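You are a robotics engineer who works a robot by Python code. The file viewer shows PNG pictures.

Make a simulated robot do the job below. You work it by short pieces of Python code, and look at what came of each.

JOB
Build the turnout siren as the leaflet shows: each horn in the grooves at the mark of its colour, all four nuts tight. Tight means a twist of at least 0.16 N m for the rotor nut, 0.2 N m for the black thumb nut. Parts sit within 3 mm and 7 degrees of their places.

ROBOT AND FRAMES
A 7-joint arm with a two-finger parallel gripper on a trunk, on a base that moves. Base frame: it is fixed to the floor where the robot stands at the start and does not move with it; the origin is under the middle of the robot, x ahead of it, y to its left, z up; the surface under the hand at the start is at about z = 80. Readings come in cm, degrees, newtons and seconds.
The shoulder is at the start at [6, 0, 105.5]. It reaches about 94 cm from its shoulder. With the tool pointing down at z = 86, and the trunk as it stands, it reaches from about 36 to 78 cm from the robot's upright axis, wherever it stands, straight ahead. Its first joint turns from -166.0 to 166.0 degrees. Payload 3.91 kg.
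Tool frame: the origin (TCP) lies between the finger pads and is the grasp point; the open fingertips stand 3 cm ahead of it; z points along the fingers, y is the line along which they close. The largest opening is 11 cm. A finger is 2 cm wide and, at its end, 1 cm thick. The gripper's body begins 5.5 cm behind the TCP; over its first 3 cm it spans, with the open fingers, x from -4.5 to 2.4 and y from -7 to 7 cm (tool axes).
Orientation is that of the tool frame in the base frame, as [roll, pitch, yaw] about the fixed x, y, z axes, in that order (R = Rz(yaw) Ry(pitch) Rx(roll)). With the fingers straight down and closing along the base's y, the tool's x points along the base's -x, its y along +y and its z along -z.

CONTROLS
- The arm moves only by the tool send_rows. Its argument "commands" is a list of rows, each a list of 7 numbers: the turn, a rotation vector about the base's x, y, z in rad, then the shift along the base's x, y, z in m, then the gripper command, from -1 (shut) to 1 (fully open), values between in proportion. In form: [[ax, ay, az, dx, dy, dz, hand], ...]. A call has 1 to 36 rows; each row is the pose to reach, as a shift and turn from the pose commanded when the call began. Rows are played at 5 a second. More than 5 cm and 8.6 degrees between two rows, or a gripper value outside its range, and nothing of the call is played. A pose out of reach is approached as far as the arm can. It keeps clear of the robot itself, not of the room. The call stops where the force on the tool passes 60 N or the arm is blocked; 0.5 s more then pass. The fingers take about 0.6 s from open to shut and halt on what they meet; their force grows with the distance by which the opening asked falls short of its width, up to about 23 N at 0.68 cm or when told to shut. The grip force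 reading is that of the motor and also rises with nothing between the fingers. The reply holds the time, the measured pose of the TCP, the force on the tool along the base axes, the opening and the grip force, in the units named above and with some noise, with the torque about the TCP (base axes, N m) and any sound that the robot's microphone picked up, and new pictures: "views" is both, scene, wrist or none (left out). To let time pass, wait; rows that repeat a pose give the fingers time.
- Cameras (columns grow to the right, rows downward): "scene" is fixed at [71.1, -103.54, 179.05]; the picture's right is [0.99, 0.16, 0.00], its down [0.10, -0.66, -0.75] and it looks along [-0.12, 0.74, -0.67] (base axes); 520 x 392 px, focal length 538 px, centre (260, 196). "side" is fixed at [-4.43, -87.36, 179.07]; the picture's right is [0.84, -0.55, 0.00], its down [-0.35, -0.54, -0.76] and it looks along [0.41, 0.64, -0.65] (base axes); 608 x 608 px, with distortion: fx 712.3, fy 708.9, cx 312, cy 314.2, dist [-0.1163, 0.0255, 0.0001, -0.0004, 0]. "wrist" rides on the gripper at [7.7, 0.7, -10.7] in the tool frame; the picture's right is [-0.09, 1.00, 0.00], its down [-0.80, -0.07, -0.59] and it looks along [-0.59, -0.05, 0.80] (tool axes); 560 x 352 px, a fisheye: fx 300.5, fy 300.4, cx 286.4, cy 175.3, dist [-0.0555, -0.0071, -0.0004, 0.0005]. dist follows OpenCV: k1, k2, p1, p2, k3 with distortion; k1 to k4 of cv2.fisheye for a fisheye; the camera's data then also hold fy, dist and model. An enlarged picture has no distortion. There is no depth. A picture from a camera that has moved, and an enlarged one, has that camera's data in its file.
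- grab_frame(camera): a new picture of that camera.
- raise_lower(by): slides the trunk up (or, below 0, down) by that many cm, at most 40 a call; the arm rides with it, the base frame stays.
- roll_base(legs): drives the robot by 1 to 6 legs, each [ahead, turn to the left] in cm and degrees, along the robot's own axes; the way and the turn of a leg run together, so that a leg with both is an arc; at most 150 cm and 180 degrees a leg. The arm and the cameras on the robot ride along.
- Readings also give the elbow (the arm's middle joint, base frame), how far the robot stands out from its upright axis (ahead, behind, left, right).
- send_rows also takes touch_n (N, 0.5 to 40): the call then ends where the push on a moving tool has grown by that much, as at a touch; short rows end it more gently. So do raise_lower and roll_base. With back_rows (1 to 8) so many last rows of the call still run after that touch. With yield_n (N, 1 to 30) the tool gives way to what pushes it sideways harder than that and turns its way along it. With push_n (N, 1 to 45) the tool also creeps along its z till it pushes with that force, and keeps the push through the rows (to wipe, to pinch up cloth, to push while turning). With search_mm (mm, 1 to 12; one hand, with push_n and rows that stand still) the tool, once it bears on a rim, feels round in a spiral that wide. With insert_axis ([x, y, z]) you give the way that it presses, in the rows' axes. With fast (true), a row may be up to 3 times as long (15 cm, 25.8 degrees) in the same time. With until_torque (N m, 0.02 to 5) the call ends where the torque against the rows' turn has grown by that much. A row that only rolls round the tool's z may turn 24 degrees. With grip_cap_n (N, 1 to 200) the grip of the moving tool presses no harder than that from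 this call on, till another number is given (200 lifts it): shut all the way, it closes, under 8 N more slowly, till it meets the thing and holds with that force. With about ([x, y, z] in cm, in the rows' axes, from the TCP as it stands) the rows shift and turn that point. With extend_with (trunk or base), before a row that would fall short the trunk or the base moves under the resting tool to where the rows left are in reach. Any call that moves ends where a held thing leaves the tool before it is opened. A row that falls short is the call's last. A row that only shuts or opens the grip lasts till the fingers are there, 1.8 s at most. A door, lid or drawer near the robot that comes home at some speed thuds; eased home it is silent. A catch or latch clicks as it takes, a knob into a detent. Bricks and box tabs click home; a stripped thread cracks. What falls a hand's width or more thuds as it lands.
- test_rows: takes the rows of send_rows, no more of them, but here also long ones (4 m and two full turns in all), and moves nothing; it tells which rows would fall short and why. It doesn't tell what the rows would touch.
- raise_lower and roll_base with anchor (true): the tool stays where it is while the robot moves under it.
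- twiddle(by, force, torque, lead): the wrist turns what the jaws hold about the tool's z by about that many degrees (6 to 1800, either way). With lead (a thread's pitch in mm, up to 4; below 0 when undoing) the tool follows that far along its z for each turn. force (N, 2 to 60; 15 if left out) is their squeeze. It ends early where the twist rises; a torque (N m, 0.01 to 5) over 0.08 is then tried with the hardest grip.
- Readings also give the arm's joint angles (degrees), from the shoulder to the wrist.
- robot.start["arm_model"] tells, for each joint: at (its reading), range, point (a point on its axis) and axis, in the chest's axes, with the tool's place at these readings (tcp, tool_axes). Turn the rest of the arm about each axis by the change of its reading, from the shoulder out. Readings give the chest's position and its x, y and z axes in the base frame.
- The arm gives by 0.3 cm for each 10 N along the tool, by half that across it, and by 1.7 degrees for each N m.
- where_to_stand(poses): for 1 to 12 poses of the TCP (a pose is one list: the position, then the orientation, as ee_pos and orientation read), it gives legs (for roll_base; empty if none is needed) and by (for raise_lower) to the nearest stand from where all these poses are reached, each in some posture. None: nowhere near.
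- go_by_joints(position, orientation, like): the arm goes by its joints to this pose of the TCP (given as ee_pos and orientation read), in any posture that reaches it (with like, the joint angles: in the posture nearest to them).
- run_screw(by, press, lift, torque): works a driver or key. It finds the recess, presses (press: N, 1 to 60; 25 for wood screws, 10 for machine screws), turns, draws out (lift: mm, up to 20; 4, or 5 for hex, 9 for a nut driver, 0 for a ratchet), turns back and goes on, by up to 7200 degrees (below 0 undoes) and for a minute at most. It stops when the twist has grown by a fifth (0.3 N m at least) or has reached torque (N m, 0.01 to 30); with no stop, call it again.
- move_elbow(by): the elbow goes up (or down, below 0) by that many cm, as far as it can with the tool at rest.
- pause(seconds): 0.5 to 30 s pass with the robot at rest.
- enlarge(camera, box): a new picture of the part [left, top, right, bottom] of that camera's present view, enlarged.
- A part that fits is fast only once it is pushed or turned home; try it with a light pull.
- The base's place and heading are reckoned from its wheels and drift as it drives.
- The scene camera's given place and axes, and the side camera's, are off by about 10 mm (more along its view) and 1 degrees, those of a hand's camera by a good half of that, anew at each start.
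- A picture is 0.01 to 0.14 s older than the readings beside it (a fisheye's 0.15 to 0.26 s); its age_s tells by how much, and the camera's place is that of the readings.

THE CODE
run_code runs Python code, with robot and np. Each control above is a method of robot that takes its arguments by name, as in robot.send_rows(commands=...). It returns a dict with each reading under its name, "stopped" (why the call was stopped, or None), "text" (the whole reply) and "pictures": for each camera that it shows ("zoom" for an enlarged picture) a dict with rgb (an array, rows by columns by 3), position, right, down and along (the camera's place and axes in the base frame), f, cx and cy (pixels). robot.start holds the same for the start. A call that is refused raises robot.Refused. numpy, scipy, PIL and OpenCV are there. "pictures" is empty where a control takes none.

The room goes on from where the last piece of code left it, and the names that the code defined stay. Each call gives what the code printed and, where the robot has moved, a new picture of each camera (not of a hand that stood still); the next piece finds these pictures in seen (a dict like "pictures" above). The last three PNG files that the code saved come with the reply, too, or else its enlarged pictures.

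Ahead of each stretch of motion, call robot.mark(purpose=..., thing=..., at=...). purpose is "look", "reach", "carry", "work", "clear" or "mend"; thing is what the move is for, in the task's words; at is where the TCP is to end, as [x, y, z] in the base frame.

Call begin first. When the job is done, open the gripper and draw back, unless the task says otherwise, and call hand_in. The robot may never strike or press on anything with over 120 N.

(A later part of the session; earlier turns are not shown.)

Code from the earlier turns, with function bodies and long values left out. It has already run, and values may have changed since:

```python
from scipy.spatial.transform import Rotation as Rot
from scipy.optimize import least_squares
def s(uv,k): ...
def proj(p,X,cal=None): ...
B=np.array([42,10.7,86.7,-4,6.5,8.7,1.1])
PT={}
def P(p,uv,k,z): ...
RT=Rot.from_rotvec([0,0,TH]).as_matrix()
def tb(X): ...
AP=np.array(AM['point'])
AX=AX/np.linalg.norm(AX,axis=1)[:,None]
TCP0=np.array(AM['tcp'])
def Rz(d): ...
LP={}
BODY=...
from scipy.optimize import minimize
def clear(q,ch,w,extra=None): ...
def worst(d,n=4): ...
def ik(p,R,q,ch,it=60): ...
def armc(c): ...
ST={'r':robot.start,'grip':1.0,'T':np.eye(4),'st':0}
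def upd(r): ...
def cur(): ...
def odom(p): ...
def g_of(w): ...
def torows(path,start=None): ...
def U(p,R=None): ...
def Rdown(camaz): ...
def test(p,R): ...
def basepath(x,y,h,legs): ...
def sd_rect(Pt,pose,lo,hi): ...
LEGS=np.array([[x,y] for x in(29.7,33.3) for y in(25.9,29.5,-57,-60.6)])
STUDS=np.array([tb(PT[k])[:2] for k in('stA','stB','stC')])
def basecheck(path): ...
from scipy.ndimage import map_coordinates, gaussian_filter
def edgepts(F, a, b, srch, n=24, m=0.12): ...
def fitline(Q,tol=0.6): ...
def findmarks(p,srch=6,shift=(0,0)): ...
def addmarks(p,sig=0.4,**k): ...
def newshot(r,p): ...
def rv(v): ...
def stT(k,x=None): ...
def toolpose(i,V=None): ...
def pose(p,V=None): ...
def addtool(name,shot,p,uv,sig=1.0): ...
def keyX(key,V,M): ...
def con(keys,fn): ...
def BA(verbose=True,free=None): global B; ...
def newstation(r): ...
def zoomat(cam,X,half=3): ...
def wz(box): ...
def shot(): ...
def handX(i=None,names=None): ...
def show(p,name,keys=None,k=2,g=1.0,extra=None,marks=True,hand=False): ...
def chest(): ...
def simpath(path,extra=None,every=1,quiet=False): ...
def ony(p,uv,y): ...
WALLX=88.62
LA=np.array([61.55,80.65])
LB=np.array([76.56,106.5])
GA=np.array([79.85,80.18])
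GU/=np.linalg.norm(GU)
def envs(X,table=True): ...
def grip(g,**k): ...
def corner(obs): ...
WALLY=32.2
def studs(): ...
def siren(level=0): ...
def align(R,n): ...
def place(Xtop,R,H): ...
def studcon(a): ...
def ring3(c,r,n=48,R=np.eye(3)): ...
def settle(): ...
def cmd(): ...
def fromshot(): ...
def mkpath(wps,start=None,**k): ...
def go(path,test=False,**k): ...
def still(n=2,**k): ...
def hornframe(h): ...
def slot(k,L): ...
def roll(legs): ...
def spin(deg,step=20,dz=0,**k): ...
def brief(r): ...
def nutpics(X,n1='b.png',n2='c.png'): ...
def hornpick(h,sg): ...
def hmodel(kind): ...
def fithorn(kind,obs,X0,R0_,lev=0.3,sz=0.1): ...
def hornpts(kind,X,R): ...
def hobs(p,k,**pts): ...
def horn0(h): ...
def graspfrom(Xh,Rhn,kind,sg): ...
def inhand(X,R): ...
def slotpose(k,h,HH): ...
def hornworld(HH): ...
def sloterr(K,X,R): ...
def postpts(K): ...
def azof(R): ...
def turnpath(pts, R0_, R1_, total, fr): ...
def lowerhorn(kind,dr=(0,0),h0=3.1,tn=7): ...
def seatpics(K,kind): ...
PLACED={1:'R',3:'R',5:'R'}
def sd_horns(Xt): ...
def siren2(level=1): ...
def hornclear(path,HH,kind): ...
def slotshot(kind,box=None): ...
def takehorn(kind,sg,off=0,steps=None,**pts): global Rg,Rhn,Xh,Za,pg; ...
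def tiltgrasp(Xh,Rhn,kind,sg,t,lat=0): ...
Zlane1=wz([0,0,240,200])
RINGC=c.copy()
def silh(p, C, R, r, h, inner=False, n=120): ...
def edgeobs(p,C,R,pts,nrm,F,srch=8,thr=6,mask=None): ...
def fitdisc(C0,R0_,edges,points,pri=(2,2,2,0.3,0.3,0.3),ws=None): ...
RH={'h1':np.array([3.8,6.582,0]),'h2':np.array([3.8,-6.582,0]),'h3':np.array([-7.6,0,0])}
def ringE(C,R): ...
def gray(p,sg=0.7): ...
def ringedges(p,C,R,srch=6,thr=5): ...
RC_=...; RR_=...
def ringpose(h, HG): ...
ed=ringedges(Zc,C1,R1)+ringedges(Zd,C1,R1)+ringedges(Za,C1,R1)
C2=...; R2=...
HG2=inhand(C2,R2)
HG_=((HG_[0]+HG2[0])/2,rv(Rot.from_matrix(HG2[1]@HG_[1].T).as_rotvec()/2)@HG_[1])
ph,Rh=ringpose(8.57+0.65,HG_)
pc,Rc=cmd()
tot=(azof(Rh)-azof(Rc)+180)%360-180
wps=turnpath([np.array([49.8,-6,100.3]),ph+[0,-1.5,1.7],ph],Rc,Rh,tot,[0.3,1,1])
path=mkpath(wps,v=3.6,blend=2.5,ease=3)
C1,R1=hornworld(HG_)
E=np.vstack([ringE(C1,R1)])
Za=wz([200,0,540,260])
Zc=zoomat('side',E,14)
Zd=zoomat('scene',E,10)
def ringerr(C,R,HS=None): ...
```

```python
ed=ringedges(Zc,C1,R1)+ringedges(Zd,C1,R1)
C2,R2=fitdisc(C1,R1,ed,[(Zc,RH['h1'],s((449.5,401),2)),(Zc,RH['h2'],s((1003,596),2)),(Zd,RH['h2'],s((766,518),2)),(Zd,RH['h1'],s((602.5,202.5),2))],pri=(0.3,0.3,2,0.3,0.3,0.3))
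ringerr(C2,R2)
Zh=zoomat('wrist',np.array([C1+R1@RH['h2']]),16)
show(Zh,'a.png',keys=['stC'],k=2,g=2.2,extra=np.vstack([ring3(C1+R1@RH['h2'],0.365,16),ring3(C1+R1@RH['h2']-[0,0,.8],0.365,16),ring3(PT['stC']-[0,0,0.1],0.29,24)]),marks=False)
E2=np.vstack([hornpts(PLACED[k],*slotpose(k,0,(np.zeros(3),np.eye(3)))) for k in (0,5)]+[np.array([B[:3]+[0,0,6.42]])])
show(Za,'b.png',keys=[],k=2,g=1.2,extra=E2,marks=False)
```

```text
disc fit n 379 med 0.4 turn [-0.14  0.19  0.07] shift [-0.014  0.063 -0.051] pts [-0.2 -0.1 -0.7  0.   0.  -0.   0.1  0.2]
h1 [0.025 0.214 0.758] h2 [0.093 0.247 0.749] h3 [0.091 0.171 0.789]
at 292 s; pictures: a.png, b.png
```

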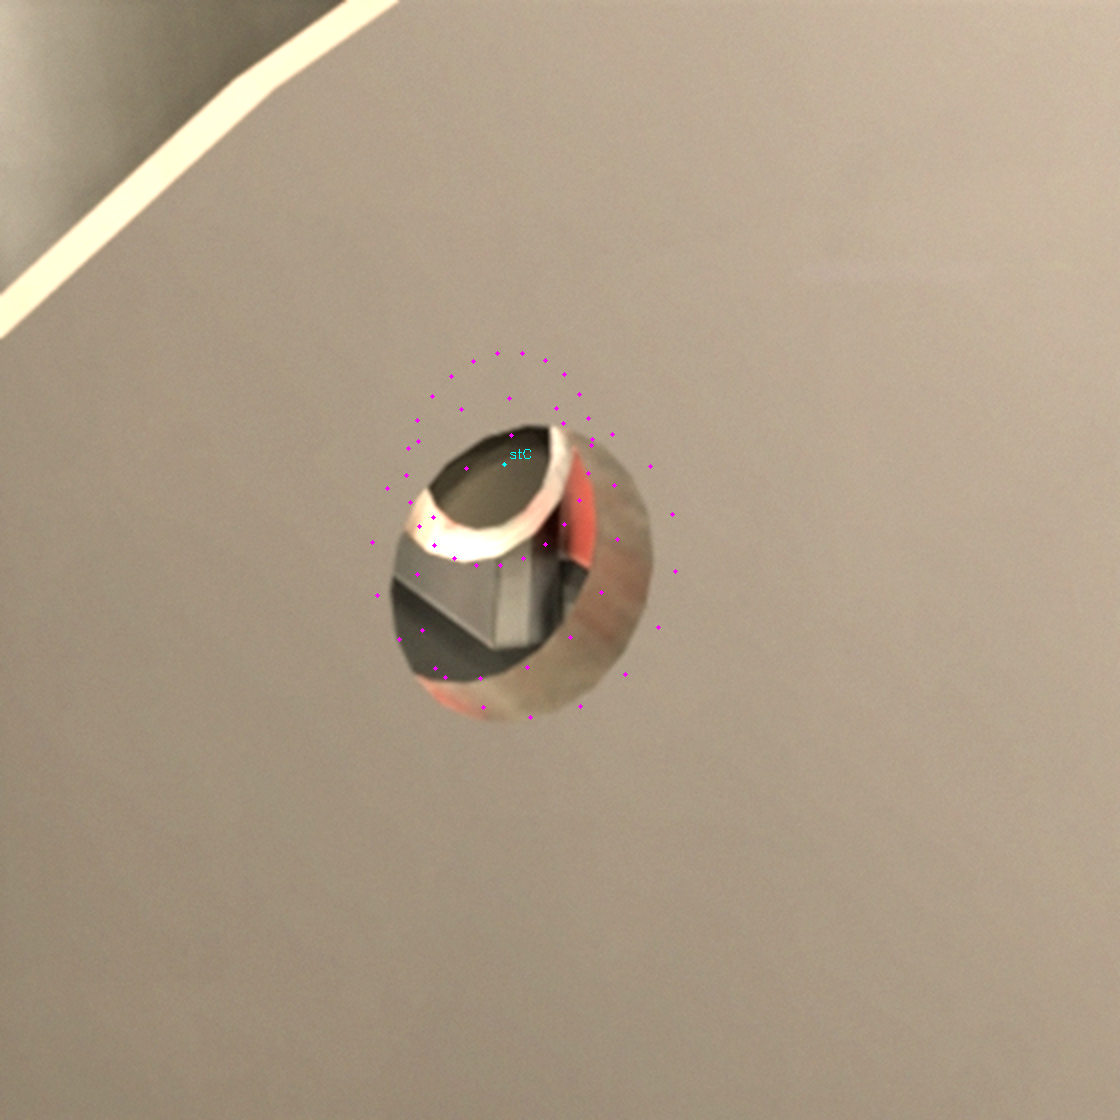

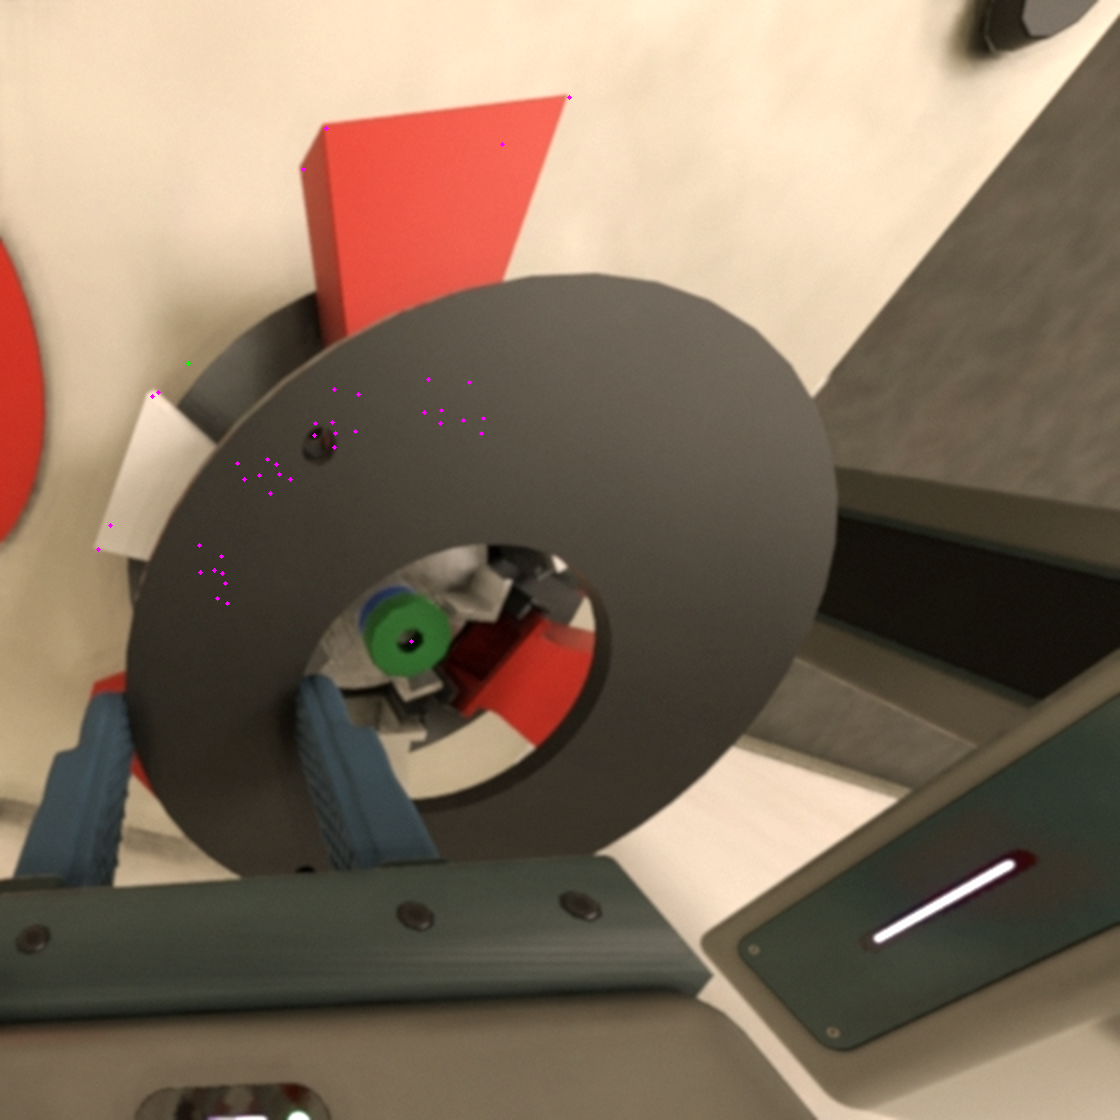

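```python
HG_=inhand(C2,R2) if False else HG_
tp,tR=fromshot()
def nudge(dp,drot=(0,0,0),about=None,n=2,**k):
    p,R=cmd(); c_=p if about is None else about; path=[]
    for i in range(1,n+1):
        f=i/n; Q=rv(np.radians(np.array(drot,float))*f); path.append((c_+Q@(p-c_)+np.array(dp)*f,Q@R,ST['grip']))
    return go(path,**k)
r=nudge([-0.05,-0.13,-0.52],(0.05,-0.1,-0.22),about=C2); settle()
def ringlook():
    global Zc,Zd,Zh,C1,R1
    C1,R1=hornworld(HG_); E=ringE(C1,R1); ringerr(C1,R1)
    Zc=zoomat('side',E,14); Zd=zoomat('scene',E,10)
    def holec(Z,X):
        uv=proj(Z,X)[0]; F=gray(Z,0.5); x0,y0=int(uv[0]),int(uv[1]); W=F[y0-10:y0+11,x0-15:x0+16]; bg=np.median(W); w=(W<(bg+W.min())/2+ (bg-W.min())*0.15)
        yy,xx=np.nonzero(w); return np.array([x0-15+xx.mean(),y0-10+yy.mean()])
    ed=ringedges(Zc,C1,R1)+ringedges(Zd,C1,R1)
    C2,R2=fitdisc(C1,R1,ed,[(Z,RH[h],holec(Z,C1+R1@RH[h])) for Z,h in((Zc,'h1'),(Zc,'h2'),(Zd,'h2'))],pri=(0.3,0.3,2,0.3,0.3,0.3)); ringerr(C2,R2)
    Zh=zoomat('wrist',np.array([C1+R1@RH['h2']]),16)
    show(Zh,'a.png',keys=['stC'],k=1,g=2.2,extra=np.vstack([ring3(C1+R1@RH['h2'],0.34,16),ring3(PT['stC']-[0,0,0.1],0.29,24)]),marks=False)
    show(Zc,'b.png',keys=['stA','stB','stC'],k=1,g=1.6,extra=ringE(C2,R2),marks=False)
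    return C2,R2
C2,R2=ringlook()
```

```text
t 292.7 | tcp(table) [49.669 11.175 98.232] err [-0.07  0.26 -0.09] [-0.04  0.4  -0.45] | F [0.2, -0.4, -1.9] open 4.69 23.0 | q [10.8, 37.1, 38.2, 116.0, -36.0, 39.3, -65.4] 0.9
h1 [-0.018  0.199  0.334] h2 [-0.066  0.174  0.268] h3 [-0.061  0.227  0.36 ] 
disc fit n 375 med 0.4 turn [-0.13  0.07  0.06] shift [-0.036 -0.04   0.038] pts [ 0.2  0.2 -0.1  0.   0.2 -0.1]
h1 [-0.063  0.158  0.354] h2 [-0.098  0.139  0.308] h3 [-0.094  0.178  0.414]
at 293 s; pictures: scene, wrist, side, a.png, b.png
```

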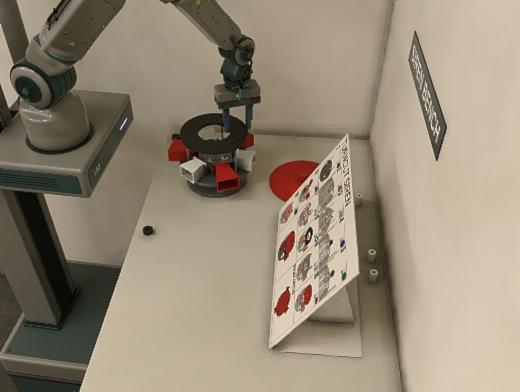

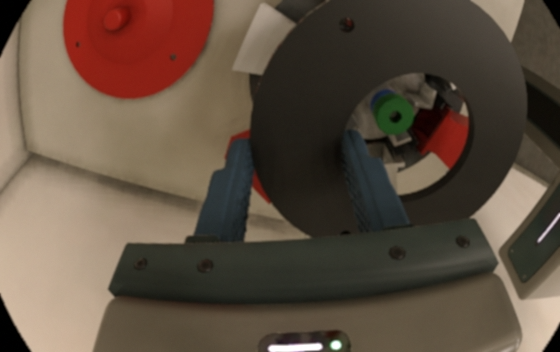

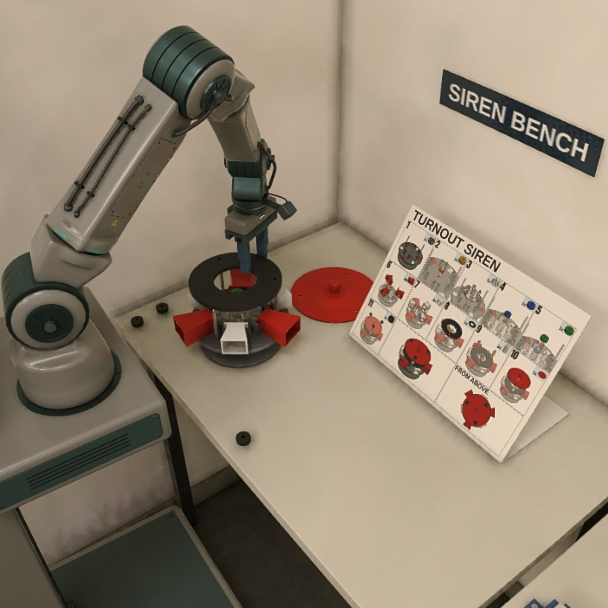

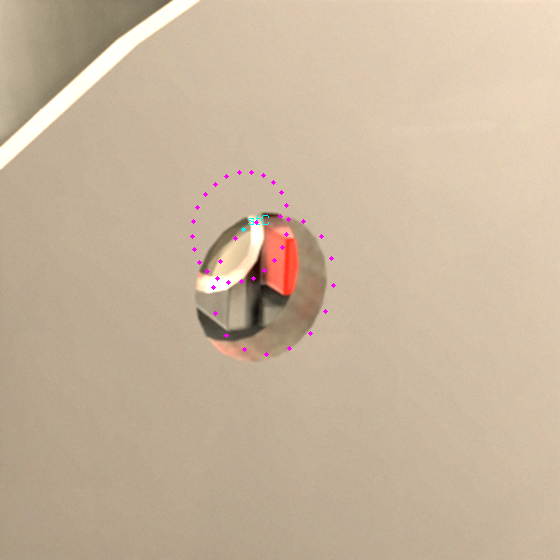

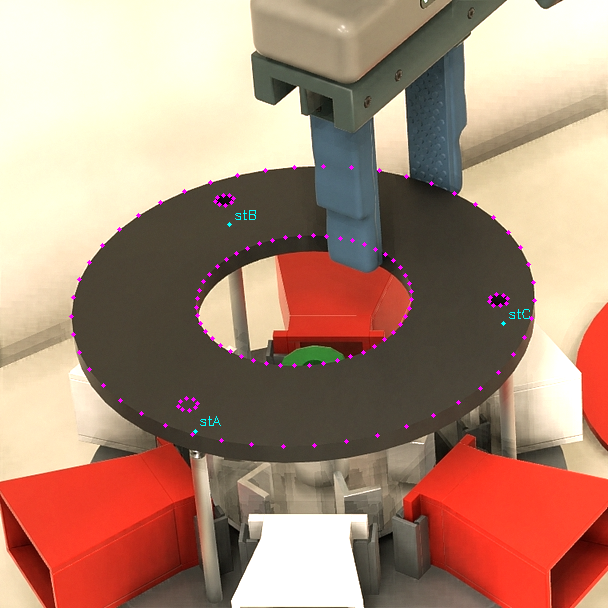

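```python
p,R=fromshot(); d=np.array([0.08,-0.18,0]); Q=rv(np.radians([0,-0.15,0.1])); p=C2+Q@(p-C2); R=Q@R
path=[(p+d+[0,0,-z],R,-1) for z in (0.05,0.15,0.35,0.6,0.9,1.3,1.8,2.4)]
r=go(path,touch_n=3); settle(); C2,R2=ringlook()
```

```text
t 294.8 | tcp(table) [49.766 10.837 97.822] err [ 0.027 -0.052  1.913] [ 0.02 -0.04 -0.27] | F [1.1, 0.3, -1.0] open 4.69 23.1 | q [10.7, 37.5, 37.6, 116.2, -36.5, 38.6, -65.3] 0.9
   ["stopped in row 5: the force on the tool changed by as much as was asked; the commanded pose now lies on the row's line, as far along as the tool got"]
h1 [ 0.149 -0.075 -0.125] h2 [ 0.076 -0.113 -0.175] h3 [ 0.082 -0.031 -0.157] 
disc fit n 366 med 0.39 turn [0.06 0.19 0.08] shift [-0.057  0.01   0.067] pts [ 0.1  0.1 -0.2  0.1  0.1 -0.1]
h1 [ 0.079 -0.064 -0.052] h2 [ 0.021 -0.094 -0.134] h3 [ 0.027 -0.03  -0.071]
at 295 s; pictures: scene, wrist, side, a.png, b.png
```

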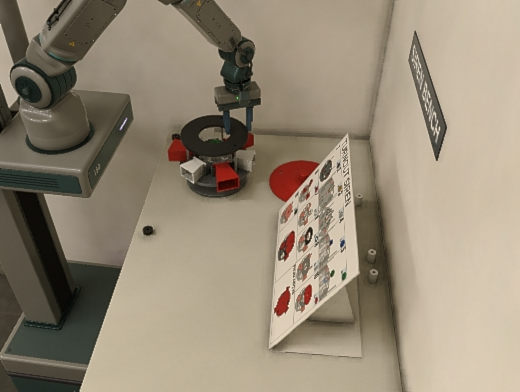

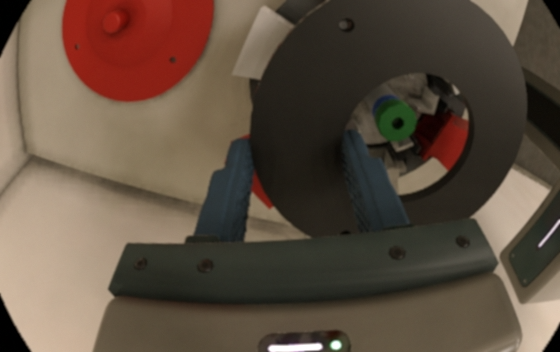

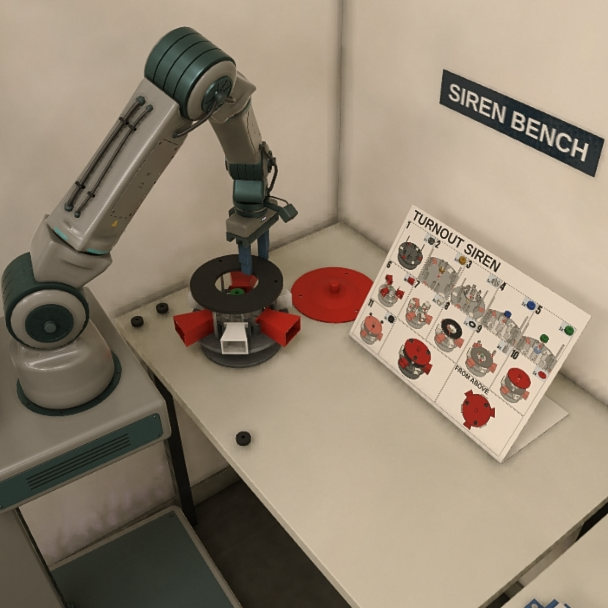

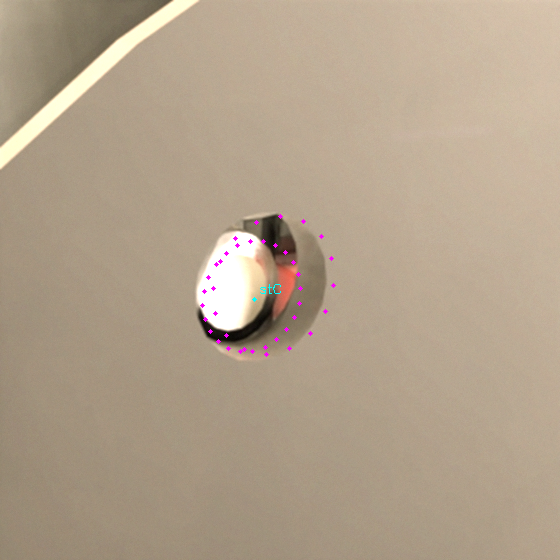

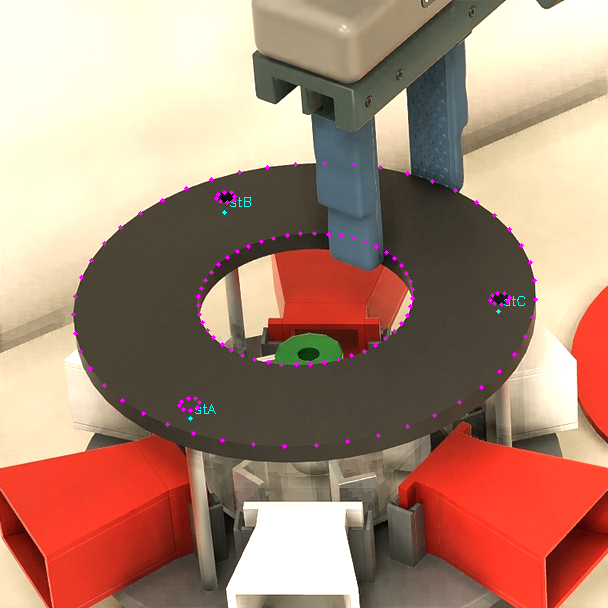

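```python
print(ST['r']['wrist_torque'],ST['r'].get('mean force'))
p,R=fromshot(); d=np.array([-0.05,0.06,0]); Q=rv(np.radians([0,0,0.15])); p=C2+Q@(p-C2); R=Q@R
path=[(p+d+[0,0,-z],R,-1) for z in (0.05,0.2,0.4,0.7,1.1,1.6,2.1,2.6,3.1,3.6,4.1,4.5,4.8,5.1)]
r=go(path,touch_n=5); print(r['wrist_torque']); settle(); C2,R2=ringlook()
```

```text
[0.12, -0.11, -0.05] [-0.29, 0.47, -1.73]
t 297.2 | tcp(table) [49.625 10.977 96.762] err [-0.137  0.122  4.004] [-0.59 -0.13  0.3 ] | F [0.0, 0.6, -0.9] open 4.69 23.7 | q [9.3, 38.4, 36.2, 116.5, -38.1, 37.2, -64.1] 0.9
   ["stopped in row 7: the force on the tool changed by as much as was asked; the commanded pose now lies on the row's line, as far along as the tool got"]
[0.03, -0.16, -0.02]
h1 [-0.182 -0.035 -1.383] h2 [-0.166 -0.028 -1.335] h3 [-0.166 -0.046 -1.349] 
disc fit n 283 med 0.36 turn [1.47 1.27 2.04] shift [0.12  0.008 0.129] pts [ 1.6  1.3  6.5 -4.1 -0.1 -1. ]
h1 [-0.349  0.001 -1.065] h2 [ 0.077  0.232 -1.453] h3 [ 0.064 -0.257 -1.163]
at 298 s; pictures: scene, wrist, side, a.png, b.png
```

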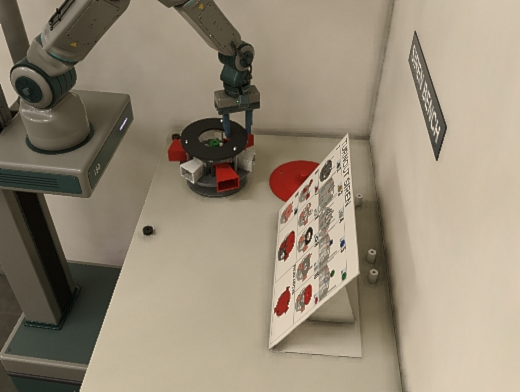

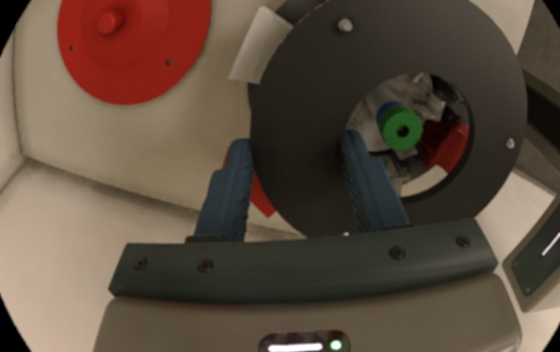

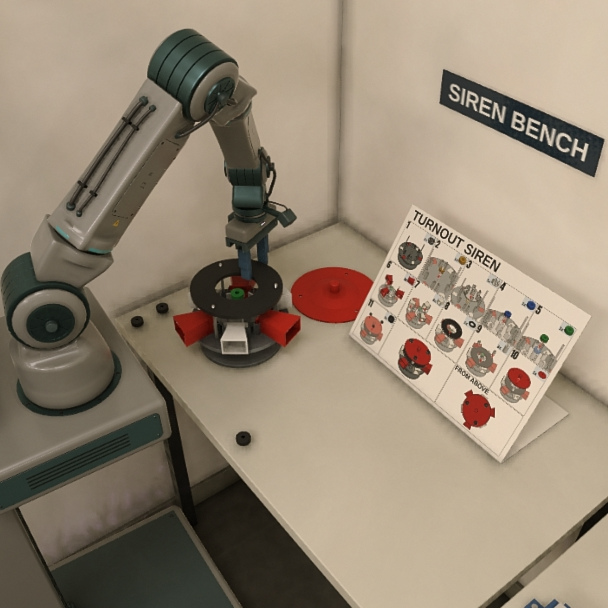

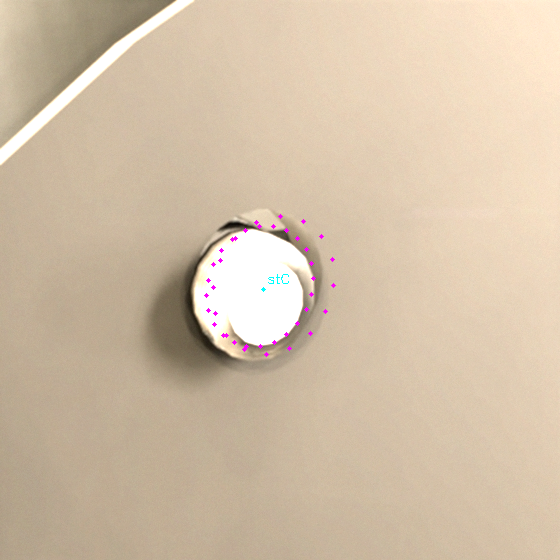

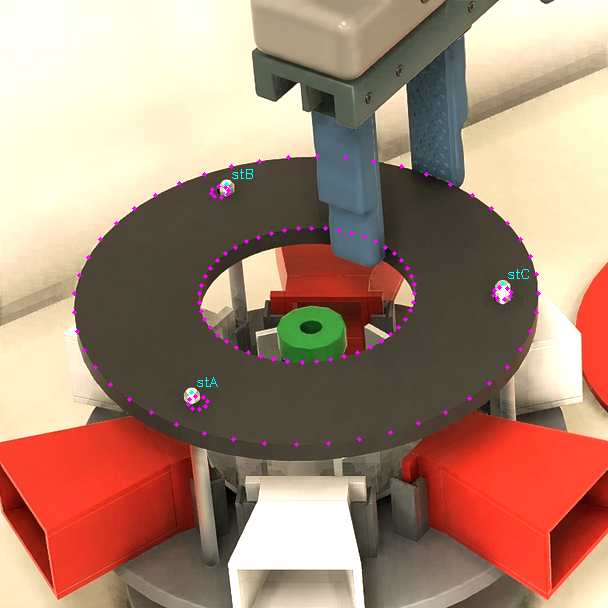

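```python
ed=ringedges(Zc,C1,R1,srch=8)+ringedges(Zd,C1,R1,srch=8)
Za=wz([200,0,540,260]); ed+=ringedges(Za,C1,R1)
C2,R2=fitdisc(C1,R1,ed,[],pri=(2,2,0.2,0.3,0.3,0.3)); ringerr(C2,R2)
print(np.degrees(Rot.from_matrix(R2@Rz(B[3]+30).T).as_rotvec()), inhand(C2,R2))
show(Zc,'b.png',keys=['stA','stB','stC'],k=2,g=1.6,extra=ringE(C2,R2),marks=False)
```

```text
disc fit n 465 med 0.46 turn [1.37 1.23 0.02] shift [0.113 0.028 0.116] pts 
h1 [-0.087  0.011 -1.094] h2 [-0.071  0.023 -1.454] h3 [-0.068 -0.002 -1.171] 
in hand [0.145 6.539 2.316] [-178.23   -0.47  -90.01]
[1.051 1.107 0.105] (array([0.145, 6.539, 2.316]), array([[-0.   , -1.   ,  0.031],
       [-1.   , -0.   , -0.008],
       [ 0.008, -0.031, -0.999]]))
at 298 s; pictures: b.png
```

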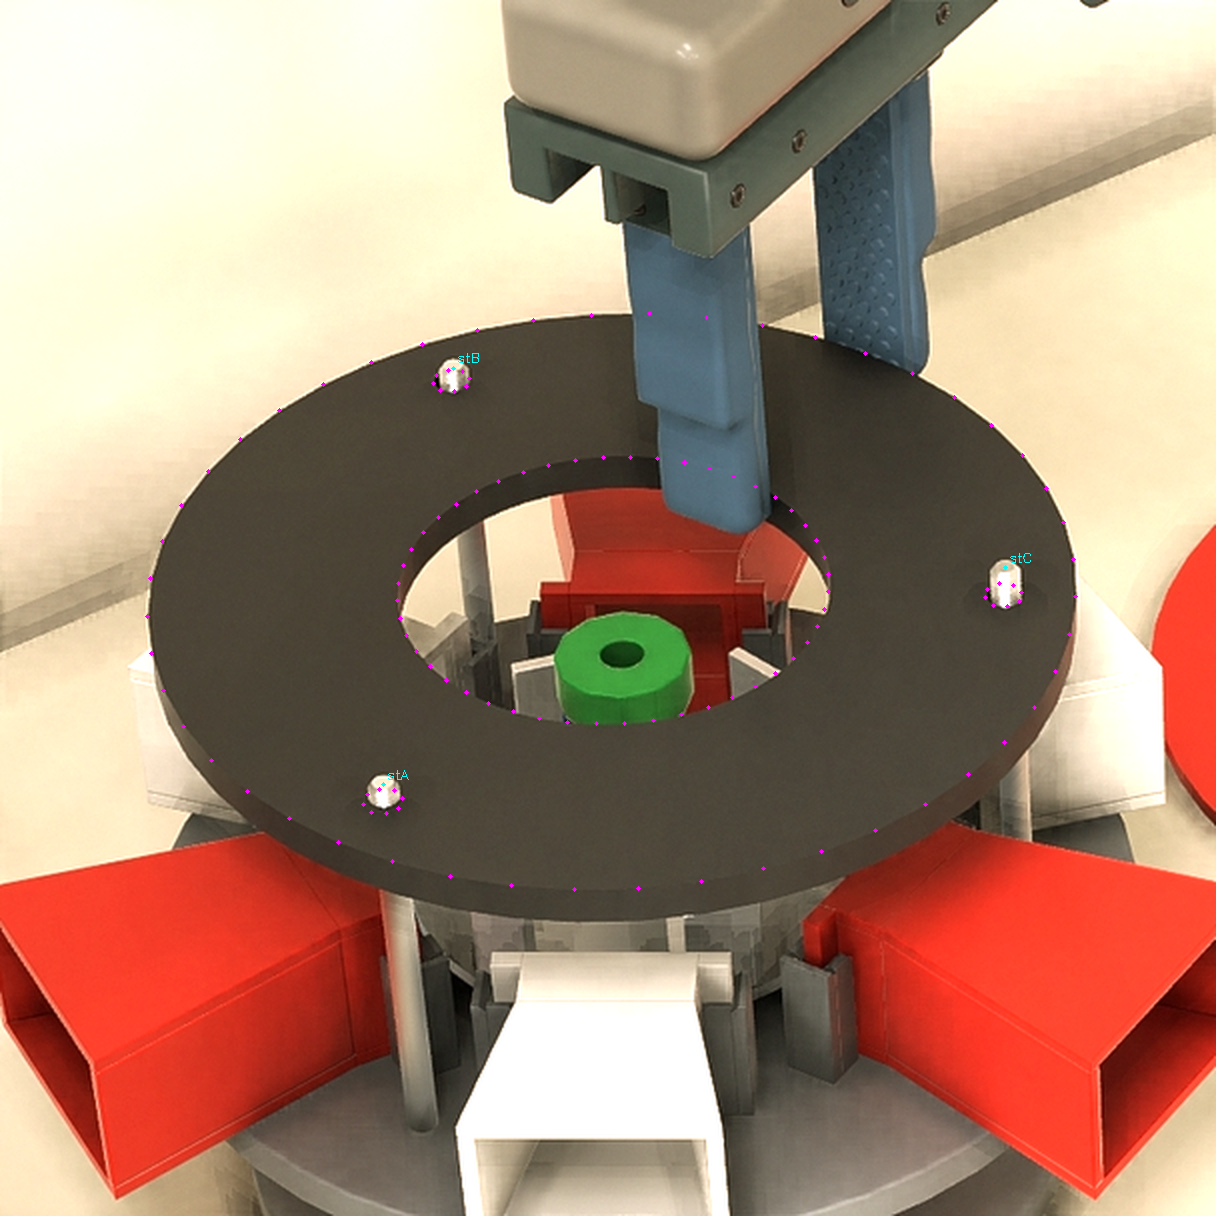

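```python
HG_=inhand(C2,R2); p,R=fromshot(); d=np.array([0.11,-0.01,0]); path=[]
drop=C2[2]-0.8-(B[2]+3.55); print(drop)
for f,z in ((0.3,-0.05),(0.7,0.05),(1,0.25),(1,0.6),(1,1.1),(1,1.6),(1,2.1),(1,2.6),(1,3.1),(1,3.5),(1,drop),(1,drop+0.25)):
    Q=rv(-np.radians([1.05,1.1,0.05])*f); path.append((C2+Q@(p-C2)+d+[0,0,-z],Q@R,-1))
r=go(path,touch_n=6); print(r['wrist_torque']); settle()
def ringlook2():
    global Za,Zc,Zd,C1,R1
    C1,R1=hornworld(HG_); E=ringE(C1,R1)
    Zc=zoomat('side',E,14); Zd=zoomat('scene',E,10); Za=wz([200,0,540,260])
    ed=ringedges(Zc,C1,R1,srch=8)+ringedges(Zd,C1,R1,srch=8)+ringedges(Za,C1,R1)
    C2,R2=fitdisc(C1,R1,ed,[],pri=(2,2,0.2,0.3,0.3,0.3)); ringerr(C2,R2); print('underside over plate',C2[2]-0.8-B[2],np.degrees(Rot.from_matrix(R2@Rz(B[3]+30).T).as_rotvec()))
    show(Zc,'b.png',keys=['stA','stB','stC'],k=1,g=1.6,extra=ringE(C2,R2),marks=False); return C2,R2
C2,R2=ringlook2()
```

```text
in hand [0.145 6.539 2.316] [-178.23   -0.47  -90.01]
3.7944880172164943
t 300.4 | tcp(table) [49.857 11.012 92.912] err [0.27  0.117 0.26 ] [-0.1   0.13 -0.03] | F [-1.1, 0.2, 1.9] open 4.69 23.0 | q [4.5, 42.1, 30.6, 116.6, -43.3, 32.5, -58.9] 0.9
[-0.09, -0.14, -0.08]
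disc fit n 434 med 0.61 turn [-0.2  -0.22  0.01] shift [-0.133  0.016 -0.071] pts 
h1 [ 0.114  0.051 -5.076] h2 [ 0.133  0.06  -5.071] h3 [ 0.134  0.037 -5.08 ] 
underside over plate 3.508707037040679 [-0.12  -0.11   0.107]
at 301 s; pictures: scene, wrist, side, b.png
```

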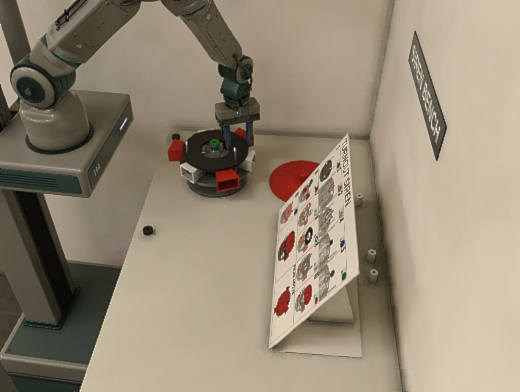

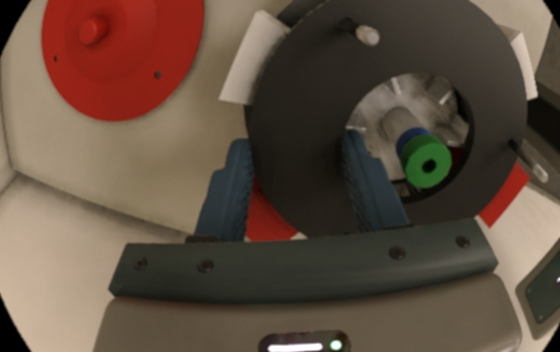

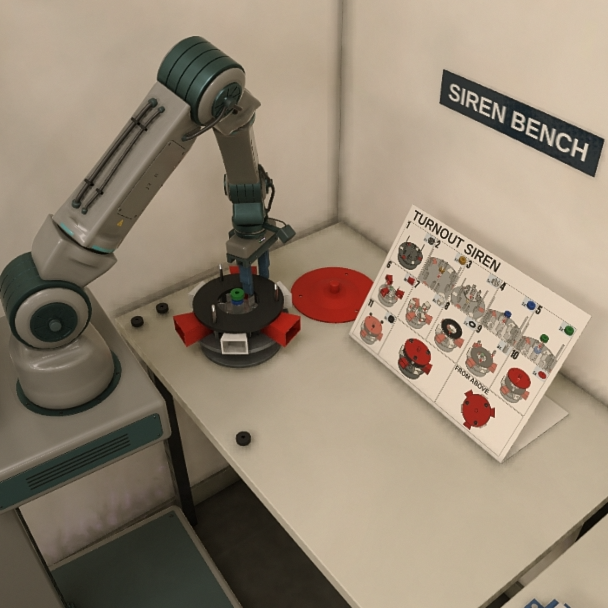

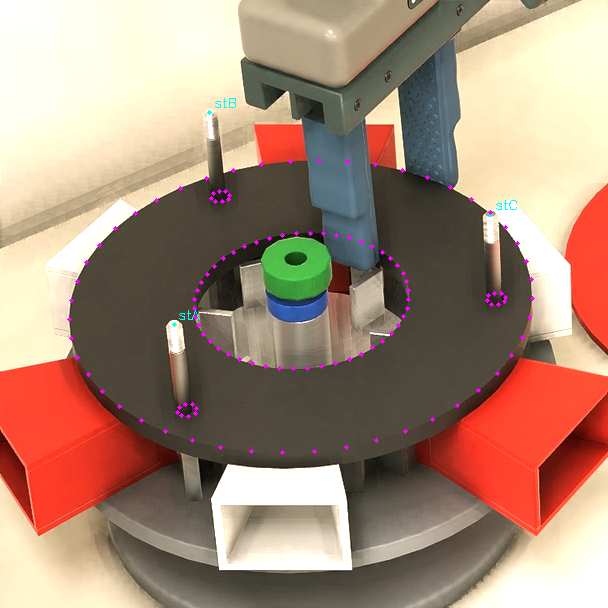

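```python
print(LA,LB,GA,GU,WALLX,WALLY)
print('wall line',[tb(P(Zlane1,uv,2,80.0)).round(2) for uv in [(20,917),(300,940),(600,966),(900,993)]])
print('foot',tb(P(Zlane1,(724,822),2,80.18)),'gusset tip',tb(P(Zlane1,(392,744),2,80.18)),[tb(PT[k]) for k in('sl1','sl2','sl3','LTL','LTR','gus')])
print(chest(),ST['r']['robot x, y, heading'],ST['r']['stands out'] if 'stands out' in ST['r'] else [k for k in ST['r']])
for nm,X in zip(['upper','elbow','fore','j7'],[LP[i] for i in (3,4,5,6)]): print(nm,X.min(0),X.max(0),len(X))
print(BODY.min(0),BODY.max(0)); print(AP,AX,TCP0)
```

```text
[61.55 80.65] [ 76.56 106.5 ] [79.85 80.18] [-0.278  0.961] 88.62 32.2
wall line [array([ 88.91, -30.95,  80.  ]), array([ 88.77, -22.27,  80.  ]), array([ 88.68, -11.68,  80.  ]), array([88.65,  0.67, 80.  ])]
foot [81.227 -4.343 80.18 ] gusset tip [ 80.203 -12.76   80.18 ] [array([ 84.697, -19.36 ,  82.957]), array([ 84.57 , -25.607,  82.958]), array([82.984,  0.743, 82.957]), array([ 76.628,  -4.76 , 106.652]), array([ 76.587, -46.361, 106.508]), array([ 79.843, -38.049,  80.21 ])]
(np.float64(0.47998630514048085), np.float64(-0.7540418245349917), np.float64(115.54720746003993), np.float64(-3.8568580809391912)) [0.35, -0.54, -0.2] [54.4, 25.0, 25.8, 25.8]
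upper [-3.141 -5.484 10.803] [10.42   5.615 35.775] 326
elbow [-0.305 -6.836 32.12 ] [19.59   7.892 45.463] 561
fore [16.722 -1.758 30.007] [44.459  9.578 42.683] 1020
j7 [37.717  0.637 26.1  ] [44.263  7.184 29.8  ] 170
[ -4.5   -5.5  -13.82] [10.448  5.5   -5.5  ]
[[  6.    -0.01 -15.99]
 [  6.    -0.01   0.01]
 [  4.97   0.04  11.36]
 [  6.32   0.53  38.19]
 [ 18.05   1.71  39.05]
 [ 40.99   3.91  33.1 ]
 [ 40.99   3.91  26.1 ]] [[ 0.     0.    -1.   ]
 [ 0.047  0.999  0.   ]
 [-0.09   0.004  0.996]
 [-0.099  0.995 -0.013]
 [ 0.964  0.093 -0.25 ]
 [-0.096  0.995  0.   ]
 [ 0.     0.    -1.   ]] [40.99  3.92 12.6 ]
at 301 s; pictures: none, as the robot has not moved
```

```python
SL={k:tb(PT[k]) for k in('sl1','sl2','sl3')}
def lanepose(k,x,caz,z=83.5): return np.array([x,SL[k][1],z]),Rdown(caz)
def bestsw(p,R,ch,w,q0=None):
    az=np.degrees(np.arctan2(p[1]-ch[1],p[0]-ch[0]-6))-ch[3]
    out=[]
    for d in(-20,-10,0,10,20):
        q=np.array([-az+d,40,d,110,0,30,0.]); 
        q,e=ik(p,R,np.r_[q[:6],((180-azof(R)+az+ch[3])+180)%360-180],ch,200); c=clear(q,ch,w)
        out.append((round(min(c.values()),2),q.round(0),worst(c,3),round(e,3)))
    return out
for bx in(30,32):
  for caz in(-90,90):
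    for k in('sl1','sl2'):
        p,R=lanepose(k,82.4,caz); o=bestsw(p,R,(bx,-27,115.55,-5),7.4)
        print(bx,caz,k)
        for t in o[::2]: print('    ',t)
```

```text
30 -90 sl1
     (np.float64(0.72), array([-18.,  52.,  -4., 109.,  10.,  19., -89.]), [('body-wall', 0.72), ('fing-wall', 0.92), ('fore-leaf', 1.07)], np.float64(0.0))
     (np.float64(0.71), array([-15.,  52.,  -0., 109.,   0.,  19., -80.]), [('fore-leaf', 0.71), ('body-wall', 0.72), ('fing-wall', 0.92)], np.float64(0.0))
     (np.float64(0.48), array([-12.,  52.,   4., 109., -10.,  19., -71.]), [('fore-leaf', 0.48), ('body-wall', 0.72), ('fing-wall', 0.92)], np.float64(0.0))
30 -90 sl2
     (np.float64(0.72), array([-11.,  52.,  -4., 110.,  10.,  18., -97.]), [('body-wall', 0.72), ('fore-leaf', 0.88), ('fing-wall', 0.92)], np.float64(0.0))
     (np.float64(0.72), array([ -7.,  52.,  -0., 110.,   0.,  18., -88.]), [('body-wall', 0.72), ('fing-wall', 0.92), ('fore-leaf', 1.1)], np.float64(0.0))
     (np.float64(0.72), array([ -4.,  52.,   4., 110., -10.,  18., -79.]), [('body-wall', 0.72), ('fore-leaf', 0.73), ('fing-wall', 0.92)], np.float64(0.0))
30 90 sl1
     (np.float64(0.72), array([-18.,  52.,  -4., 109.,  10.,  19.,  91.]), [('body-wall', 0.72), ('fing-wall', 0.92), ('fore-leaf', 1.05)], np.float64(0.0))
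     (np.float64(0.7), array([-15.,  52.,  -0., 109.,   0.,  19., 100.]), [('fore-leaf', 0.7), ('body-wall', 0.72), ('fing-wall', 0.92)], np.float64(0.0))
     (np.float64(0.47), array([-12.,  52.,   4., 109., -10.,  19., 109.]), [('fore-leaf', 0.47), ('body-wall', 0.72), ('fing-wall', 0.92)], np.float64(0.0))
30 90 sl2
     (np.float64(0.72), array([-11.,  52.,  -4., 111.,  10.,  18.,  83.]), [('body-wall', 0.72), ('fore-leaf', 0.87), ('fing-wall', 0.92)], np.float64(0.0))
     (np.float64(0.72), array([ -7.,  52.,  -0., 111.,   0.,  18.,  92.]), [('body-wall', 0.72), ('fing-wall', 0.92), ('fore-leaf', 1.08)], np.float64(0.0))
     (np.float64(0.72), array([ -4.,  52.,   4., 111., -10.,  18., 101.]), [('fore-leaf', 0.72), ('body-wall', 0.72), ('fing-wall', 0.92)], np.float64(0.0))
32 -90 sl1
     (np.float64(0.72), array([-19.,  51.,  -4., 113.,  10.,  16., -89.]), [('body-wall', 0.72), ('fing-wall', 0.92), ('fore-leaf', 1.27)], np.float64(0.0))
     (np.float64(0.72), array([-15.,  51.,  -0., 113.,   0.,  16., -80.]), [('body-wall', 0.72), ('fing-wall', 0.92), ('fore-leaf', 0.93)], np.float64(0.0))
     (np.float64(0.71), array([-12.,  51.,   4., 113., -10.,  16., -71.]), [('fore-leaf', 0.71), ('body-wall', 0.72), ('fing-wall', 0.92)], np.float64(0.0))
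32 -90 sl2
     (np.float64(0.72), array([-10.,  51.,  -4., 114.,  10.,  15., -97.]), [('body-wall', 0.72), ('fing-wall', 0.92), ('fore-leaf', 1.12)], np.float64(0.0))
     (np.float64(0.72), array([ -8.,  50.,  -0., 114.,   0.,  15., -88.]), [('body-wall', 0.72), ('fing-wall', 0.92), ('fore-leaf', 1.32)], np.float64(0.0))
     (np.float64(0.72), array([ -5.,  51.,   3., 114., -10.,  15., -78.]), [('body-wall', 0.72), ('fing-wall', 0.92), ('fore-leaf', 0.96)], np.float64(0.0))
32 90 sl1
     (np.float64(0.72), array([-19.,  51.,  -4., 113.,  10.,  16.,  91.]), [('body-wall', 0.72), ('fing-wall', 0.92), ('fore-leaf', 1.26)], np.float64(0.0))
     (np.float64(0.72), array([-15.,  51.,  -0., 113.,   0.,  16., 100.]), [('body-wall', 0.72), ('fing-wall', 0.92), ('fore-leaf', 0.92)], np.float64(0.0))
     (np.float64(0.71), array([-12.,  51.,   4., 113., -10.,  16., 109.]), [('fore-leaf', 0.71), ('body-wall', 0.72), ('fing-wall', 0.92)], np.float64(0.0))
32 90 sl2
     (np.float64(0.72), array([-10.,  51.,  -4., 114.,  10.,  15.,  83.]), [('body-wall', 0.72), ('fing-wall', 0.92), ('fore-leaf', 1.11)], np.float64(0.0))
     (np.float64(0.72), array([ -8.,  50.,  -0., 114.,   0.,  15.,  92.]), [('body-wall', 0.72), ('fing-wall', 0.92), ('fore-leaf', 1.31)], np.float64(0.0))
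     (np.float64(0.72), array([ -5.,  51.,   3., 114., -10.,  15., 102.]), [('body-wall', 0.72), ('fing-wall', 0.92), ('fore-leaf', 0.96)], np.float64(0.0))
at 301 s; pictures: none, as the robot has not moved
```

```python
print(LEGS,STUDS)
SIRP=np.vstack([tb(hornpts(PLACED[k],*slotpose(k,0,(np.zeros(3),np.eye(3)))))[:,:2] for k in PLACED]+[tb(ring3(B[:3],9.0))[:,:2]])
def basecheck2(path):
    o,e=basecheck(path); o['horns']=round(min(float(sd_rect(SIRP,ps,(-15,-12.7),(17,21.5))) for ps in path),1); return o,e
from scipy.optimize import fsolve
c0=chest(); res_=[]
for R1_ in(7,8,9):
  for th in(50,55,60,65,70):
    for R3_ in(8,12,16,20):
      for hf in(-3,):
        def legs(x): return [[R1_*np.radians(th),-th],[x[0],0],[R3_*np.radians(th+3.86+hf),th+3.86+hf],[x[1],0]]
        x=fsolve(lambda x:basepath(c0[0],c0[1],c0[3],legs(x))[-1][:2]-[32,-27],[10,5])
        if min(x)<0: continue
        o,e=basecheck2(basepath(c0[0],c0[1],c0[3],legs(x))[::4]); res_.append((min(o['wall'],o['legs'],o['horns']+1.5),R1_,th,R3_,x.round(1),o))
for t in sorted(res_,key=lambda t:-t[0])[:14]: print(t)
```

```text
[[ 29.7  25.9]
 [ 29.7  29.5]
 [ 29.7 -57. ]
 [ 29.7 -60.6]
 [ 33.3  25.9]
 [ 33.3  29.5]
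 [ 33.3 -57. ]
 [ 33.3 -60.6]] [[36.596  5.29 ]
 [44.489 15.575]
 [49.539  3.63 ]]
(2.3, 9, 65, 20, array([8.1, 3.2]), {'wall': 2.4, 'legs': 2.3, 'column': 2.6, 'studs': 4.7, 'horns': 1.3})
(2.1, 8, 55, 20, array([14.8,  1.5]), {'wall': 2.1, 'legs': 2.3, 'column': 2.6, 'studs': 5.1, 'horns': 1.1})
(2.1, 8, 70, 12, array([11.8, 10.2]), {'wall': 2.1, 'legs': 2.3, 'column': 2.6, 'studs': 4.9, 'horns': 0.9})
(2.1, 8, 70, 20, array([6.1, 4.5]), {'wall': 2.1, 'legs': 2.3, 'column': 2.6, 'studs': 4.9, 'horns': 0.9})
(2.0, 8, 65, 20, array([8.8, 3.8]), {'wall': 2.1, 'legs': 2.0, 'column': 2.6, 'studs': 5.2, 'horns': 1.4})
(2.0, 8, 70, 16, array([8.9, 7.4]), {'wall': 2.1, 'legs': 2.0, 'column': 2.6, 'studs': 4.9, 'horns': 0.9})
(1.9, 7, 50, 20, array([18.8,  0.1]), {'wall': 1.9, 'legs': 1.9, 'column': 2.6, 'studs': 5.4, 'horns': 0.9})
(1.9, 7, 70, 12, array([12.5, 10.9]), {'wall': 1.9, 'legs': 2.0, 'column': 2.6, 'studs': 5.4, 'horns': 1.4})
(1.9, 7, 70, 16, array([9.6, 8.1]), {'wall': 1.9, 'legs': 2.2, 'column': 2.6, 'studs': 5.4, 'horns': 1.4})
(1.9, 7, 70, 20, array([6.8, 5.2]), {'wall': 1.9, 'legs': 2.2, 'column': 2.6, 'studs': 5.4, 'horns': 1.4})
(1.9, 8, 55, 16, array([17. ,  3.6]), {'wall': 2.1, 'legs': 1.9, 'column': 2.6, 'studs': 5.1, 'horns': 1.1})
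(1.9, 9, 55, 20, array([14.3,  1. ]), {'wall': 2.3, 'legs': 1.9, 'column': 2.6, 'studs': 4.6, 'horns': 0.7})
(1.9, 9, 60, 20, array([11.1,  2.3]), {'wall': 2.3, 'legs': 1.9, 'column': 2.6, 'studs': 4.5, 'horns': 0.6})
(1.9, 9, 70, 12, array([11.1,  9.5]), {'wall': 2.3, 'legs': 2.0, 'column': 2.6, 'studs': 4.5, 'horns': 0.4})
at 301 s; pictures: none, as the robot has not moved
```

```python
def mklegs(x): return [[x[0],-x[1]],[x[2],0],[x[3],x[4]],[x[5],x[6]]]
def cost(x):
    L=mklegs(x); pth=basepath(c0[0],c0[1],c0[3],L)[::4]; e=pth[-1]; o={}
    a=np.radians(pth[:,2]); cor=np.array([[25,21.5],[-25,21.5],[-9,25.8],[9,25.8]])
    wall=32-(pth[:,1,None]+np.sin(a)[:,None]*cor[:,0]+np.cos(a)[:,None]*cor[:,1]).max()
    lg=min(min(sd_rect(LEGS,ps,(-25,-21.5),(25,21.5)),sd_rect(LEGS,ps,(-9,-25.8),(9,25.8))) for ps in pth)
    hn=min(sd_rect(SIRP,ps,(-15,-12.7),(17,21.5)) for ps in pth)
    col=25.6-(pth[:,0]+np.maximum(-9.5*np.cos(a)-8.5*np.sin(a),-9.5*np.cos(a)+8.5*np.sin(a))).max()
    m=np.array([wall+0.9,lg,hn+2.5,col+1.0])
    return np.log(np.exp(-m*3).sum())/3+2*((e[0]-32)**2+(e[1]+26.7)**2)+0.03*(e[2]+3)**2+sum(max(0,-v)**2 for v in x)
o=minimize(cost,[10,65,8,12,30,14,35],method='Nelder-Mead',options=dict(maxfev=2500,xatol=0.02,fatol=0.002))
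LG=[[round(float(a),1),round(float(b),1)] for a,b in mklegs(o.x)]; print(LG,basecheck2(basepath(c0[0],c0[1],c0[3],LG)))
```

```text
[[10.7, -65.3], [6.2, 0.0], [11.5, 33.6], [15.3, 32.0]] ({'wall': 2.4, 'legs': 2.8, 'column': 2.6, 'studs': 4.3, 'horns': 0.3}, array([ 31.983, -26.607,  -3.557]))
at 301 s; pictures: none, as the robot has not moved
```

```python
LG=[[9.4,-65],[7.4,0],[11.5,33.6],[15.8,32.0]]; print(basecheck2(basepath(c0[0],c0[1],c0[3],LG)))
pc,Rc=cur(); pa,Ra=U([70,7,98],Rdown(-90)); tot=(azof(Ra)-azof(Rc)+180)%360-180
wps=turnpath([pc+[0,0,6.3],pc+[6,0,6.8],pa],Rc,Ra,tot,[0,0.2,1]); wps[0]=(wps[0][0],wps[0][1],g_of(5.6)); wps[2]=(wps[2][0],wps[2][1],g_of(4.5))
path=mkpath(wps,start=(pc,Rc),g0=g_of(5.6),blend=2.0); simpath(path,siren2(2),every=2)
q=np.array(ST['r']['joint angles'],float)
for p,R,g in path: q,e=ik(tb(p),RT.T@R,q,chest())
for ps in basepath(c0[0],c0[1],c0[3],LG)[::2]:
    chh=(ps[0],ps[1],115.55,ps[2]); q,e=ik(tb(pa),RT.T@Ra,q,chh)
    if int(np.random.rand()*8)==0: print(ps.round(0),q.round(0),round(e,2),worst(clear(q,chh,4.5,siren2(2)),2))
print(q.round(0))
```

```text
({'wall': 2.1, 'legs': 2.5, 'column': 2.6, 'studs': 4.8, 'horns': 0.5}, array([ 32.013, -27.018,  -3.257]))
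0 [49.9 11.  93.7] [  5.  41.  31. 116. -42.  34. -60.] 0.0 [('fing-horn1', 1.8), ('fing-horn0', 1.9)]
2 [50.9 10.9 99.3] [ 10.  36.  37. 114. -36.  41. -65.] 0.0 [('fing-studC', 5.11), ('fing-studB', 5.79)]
4 [59.   9.8 99.3] [  9.  44.  35.  98. -34.  49. -66.] 0.0 [('fing-horn0', 6.62), ('fing-studC', 7.25)]
6 [66.8  7.8 98.4] [  7.  54.  33.  79. -32.  56. -65.] 0.0 [('body-leaf', 9.37), ('fing-horn0', 10.65)]
8 [70.  7. 98.] [  6.  58.  32.  70. -31.  60. -65.] 0.0 [('body-leaf', 6.79), ('fing-leaf', 10.15)]
least clearance 0 [('fing-horn1', 1.8), ('fing-horn0', 1.9)] max ik err 0.0 rows 9 end q [  6.  58.  32.  70. -31.  60. -65.]
[  2.  -1. -14.] [ -4.  57.  34.  73. -33.  59. -62.] 0.0 [('body-leaf', 6.79), ('fing-leaf', 10.15)]
[  8.  -7. -69.] [-63.  60.  44.  73. -42.  63. -47.] 0.0 [('body-leaf', 6.79), ('fing-leaf', 10.15)]
[ 10. -13. -69.] [-69.  60.  43.  74. -42.  63. -41.] 0.0 [('body-leaf', 6.79), ('fing-leaf', 10.15)]
[ 13. -18. -52.] [-58.  56.  41.  80. -39.  59. -36.] 0.0 [('body-leaf', 6.79), ('fing-leaf', 10.15)]
[ 15. -20. -45.] [-53.  54.  39.  83. -38.  57. -34.] 0.0 [('body-leaf', 6.79), ('fing-leaf', 10.15)]
[ 15. -20. -44.] [-51.  54.  39.  84. -38.  56. -33.] 0.0 [('body-leaf', 6.79), ('fing-leaf', 10.15)]
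[ 20. -24. -29.] [-41.  49.  36.  93. -35.  51. -28.] 0.0 [('body-leaf', 6.79), ('fing-leaf', 10.15)]
[-26.  37.  31. 112. -30.  39. -17.]
at 301 s; pictures: none, as the robot has not moved
```

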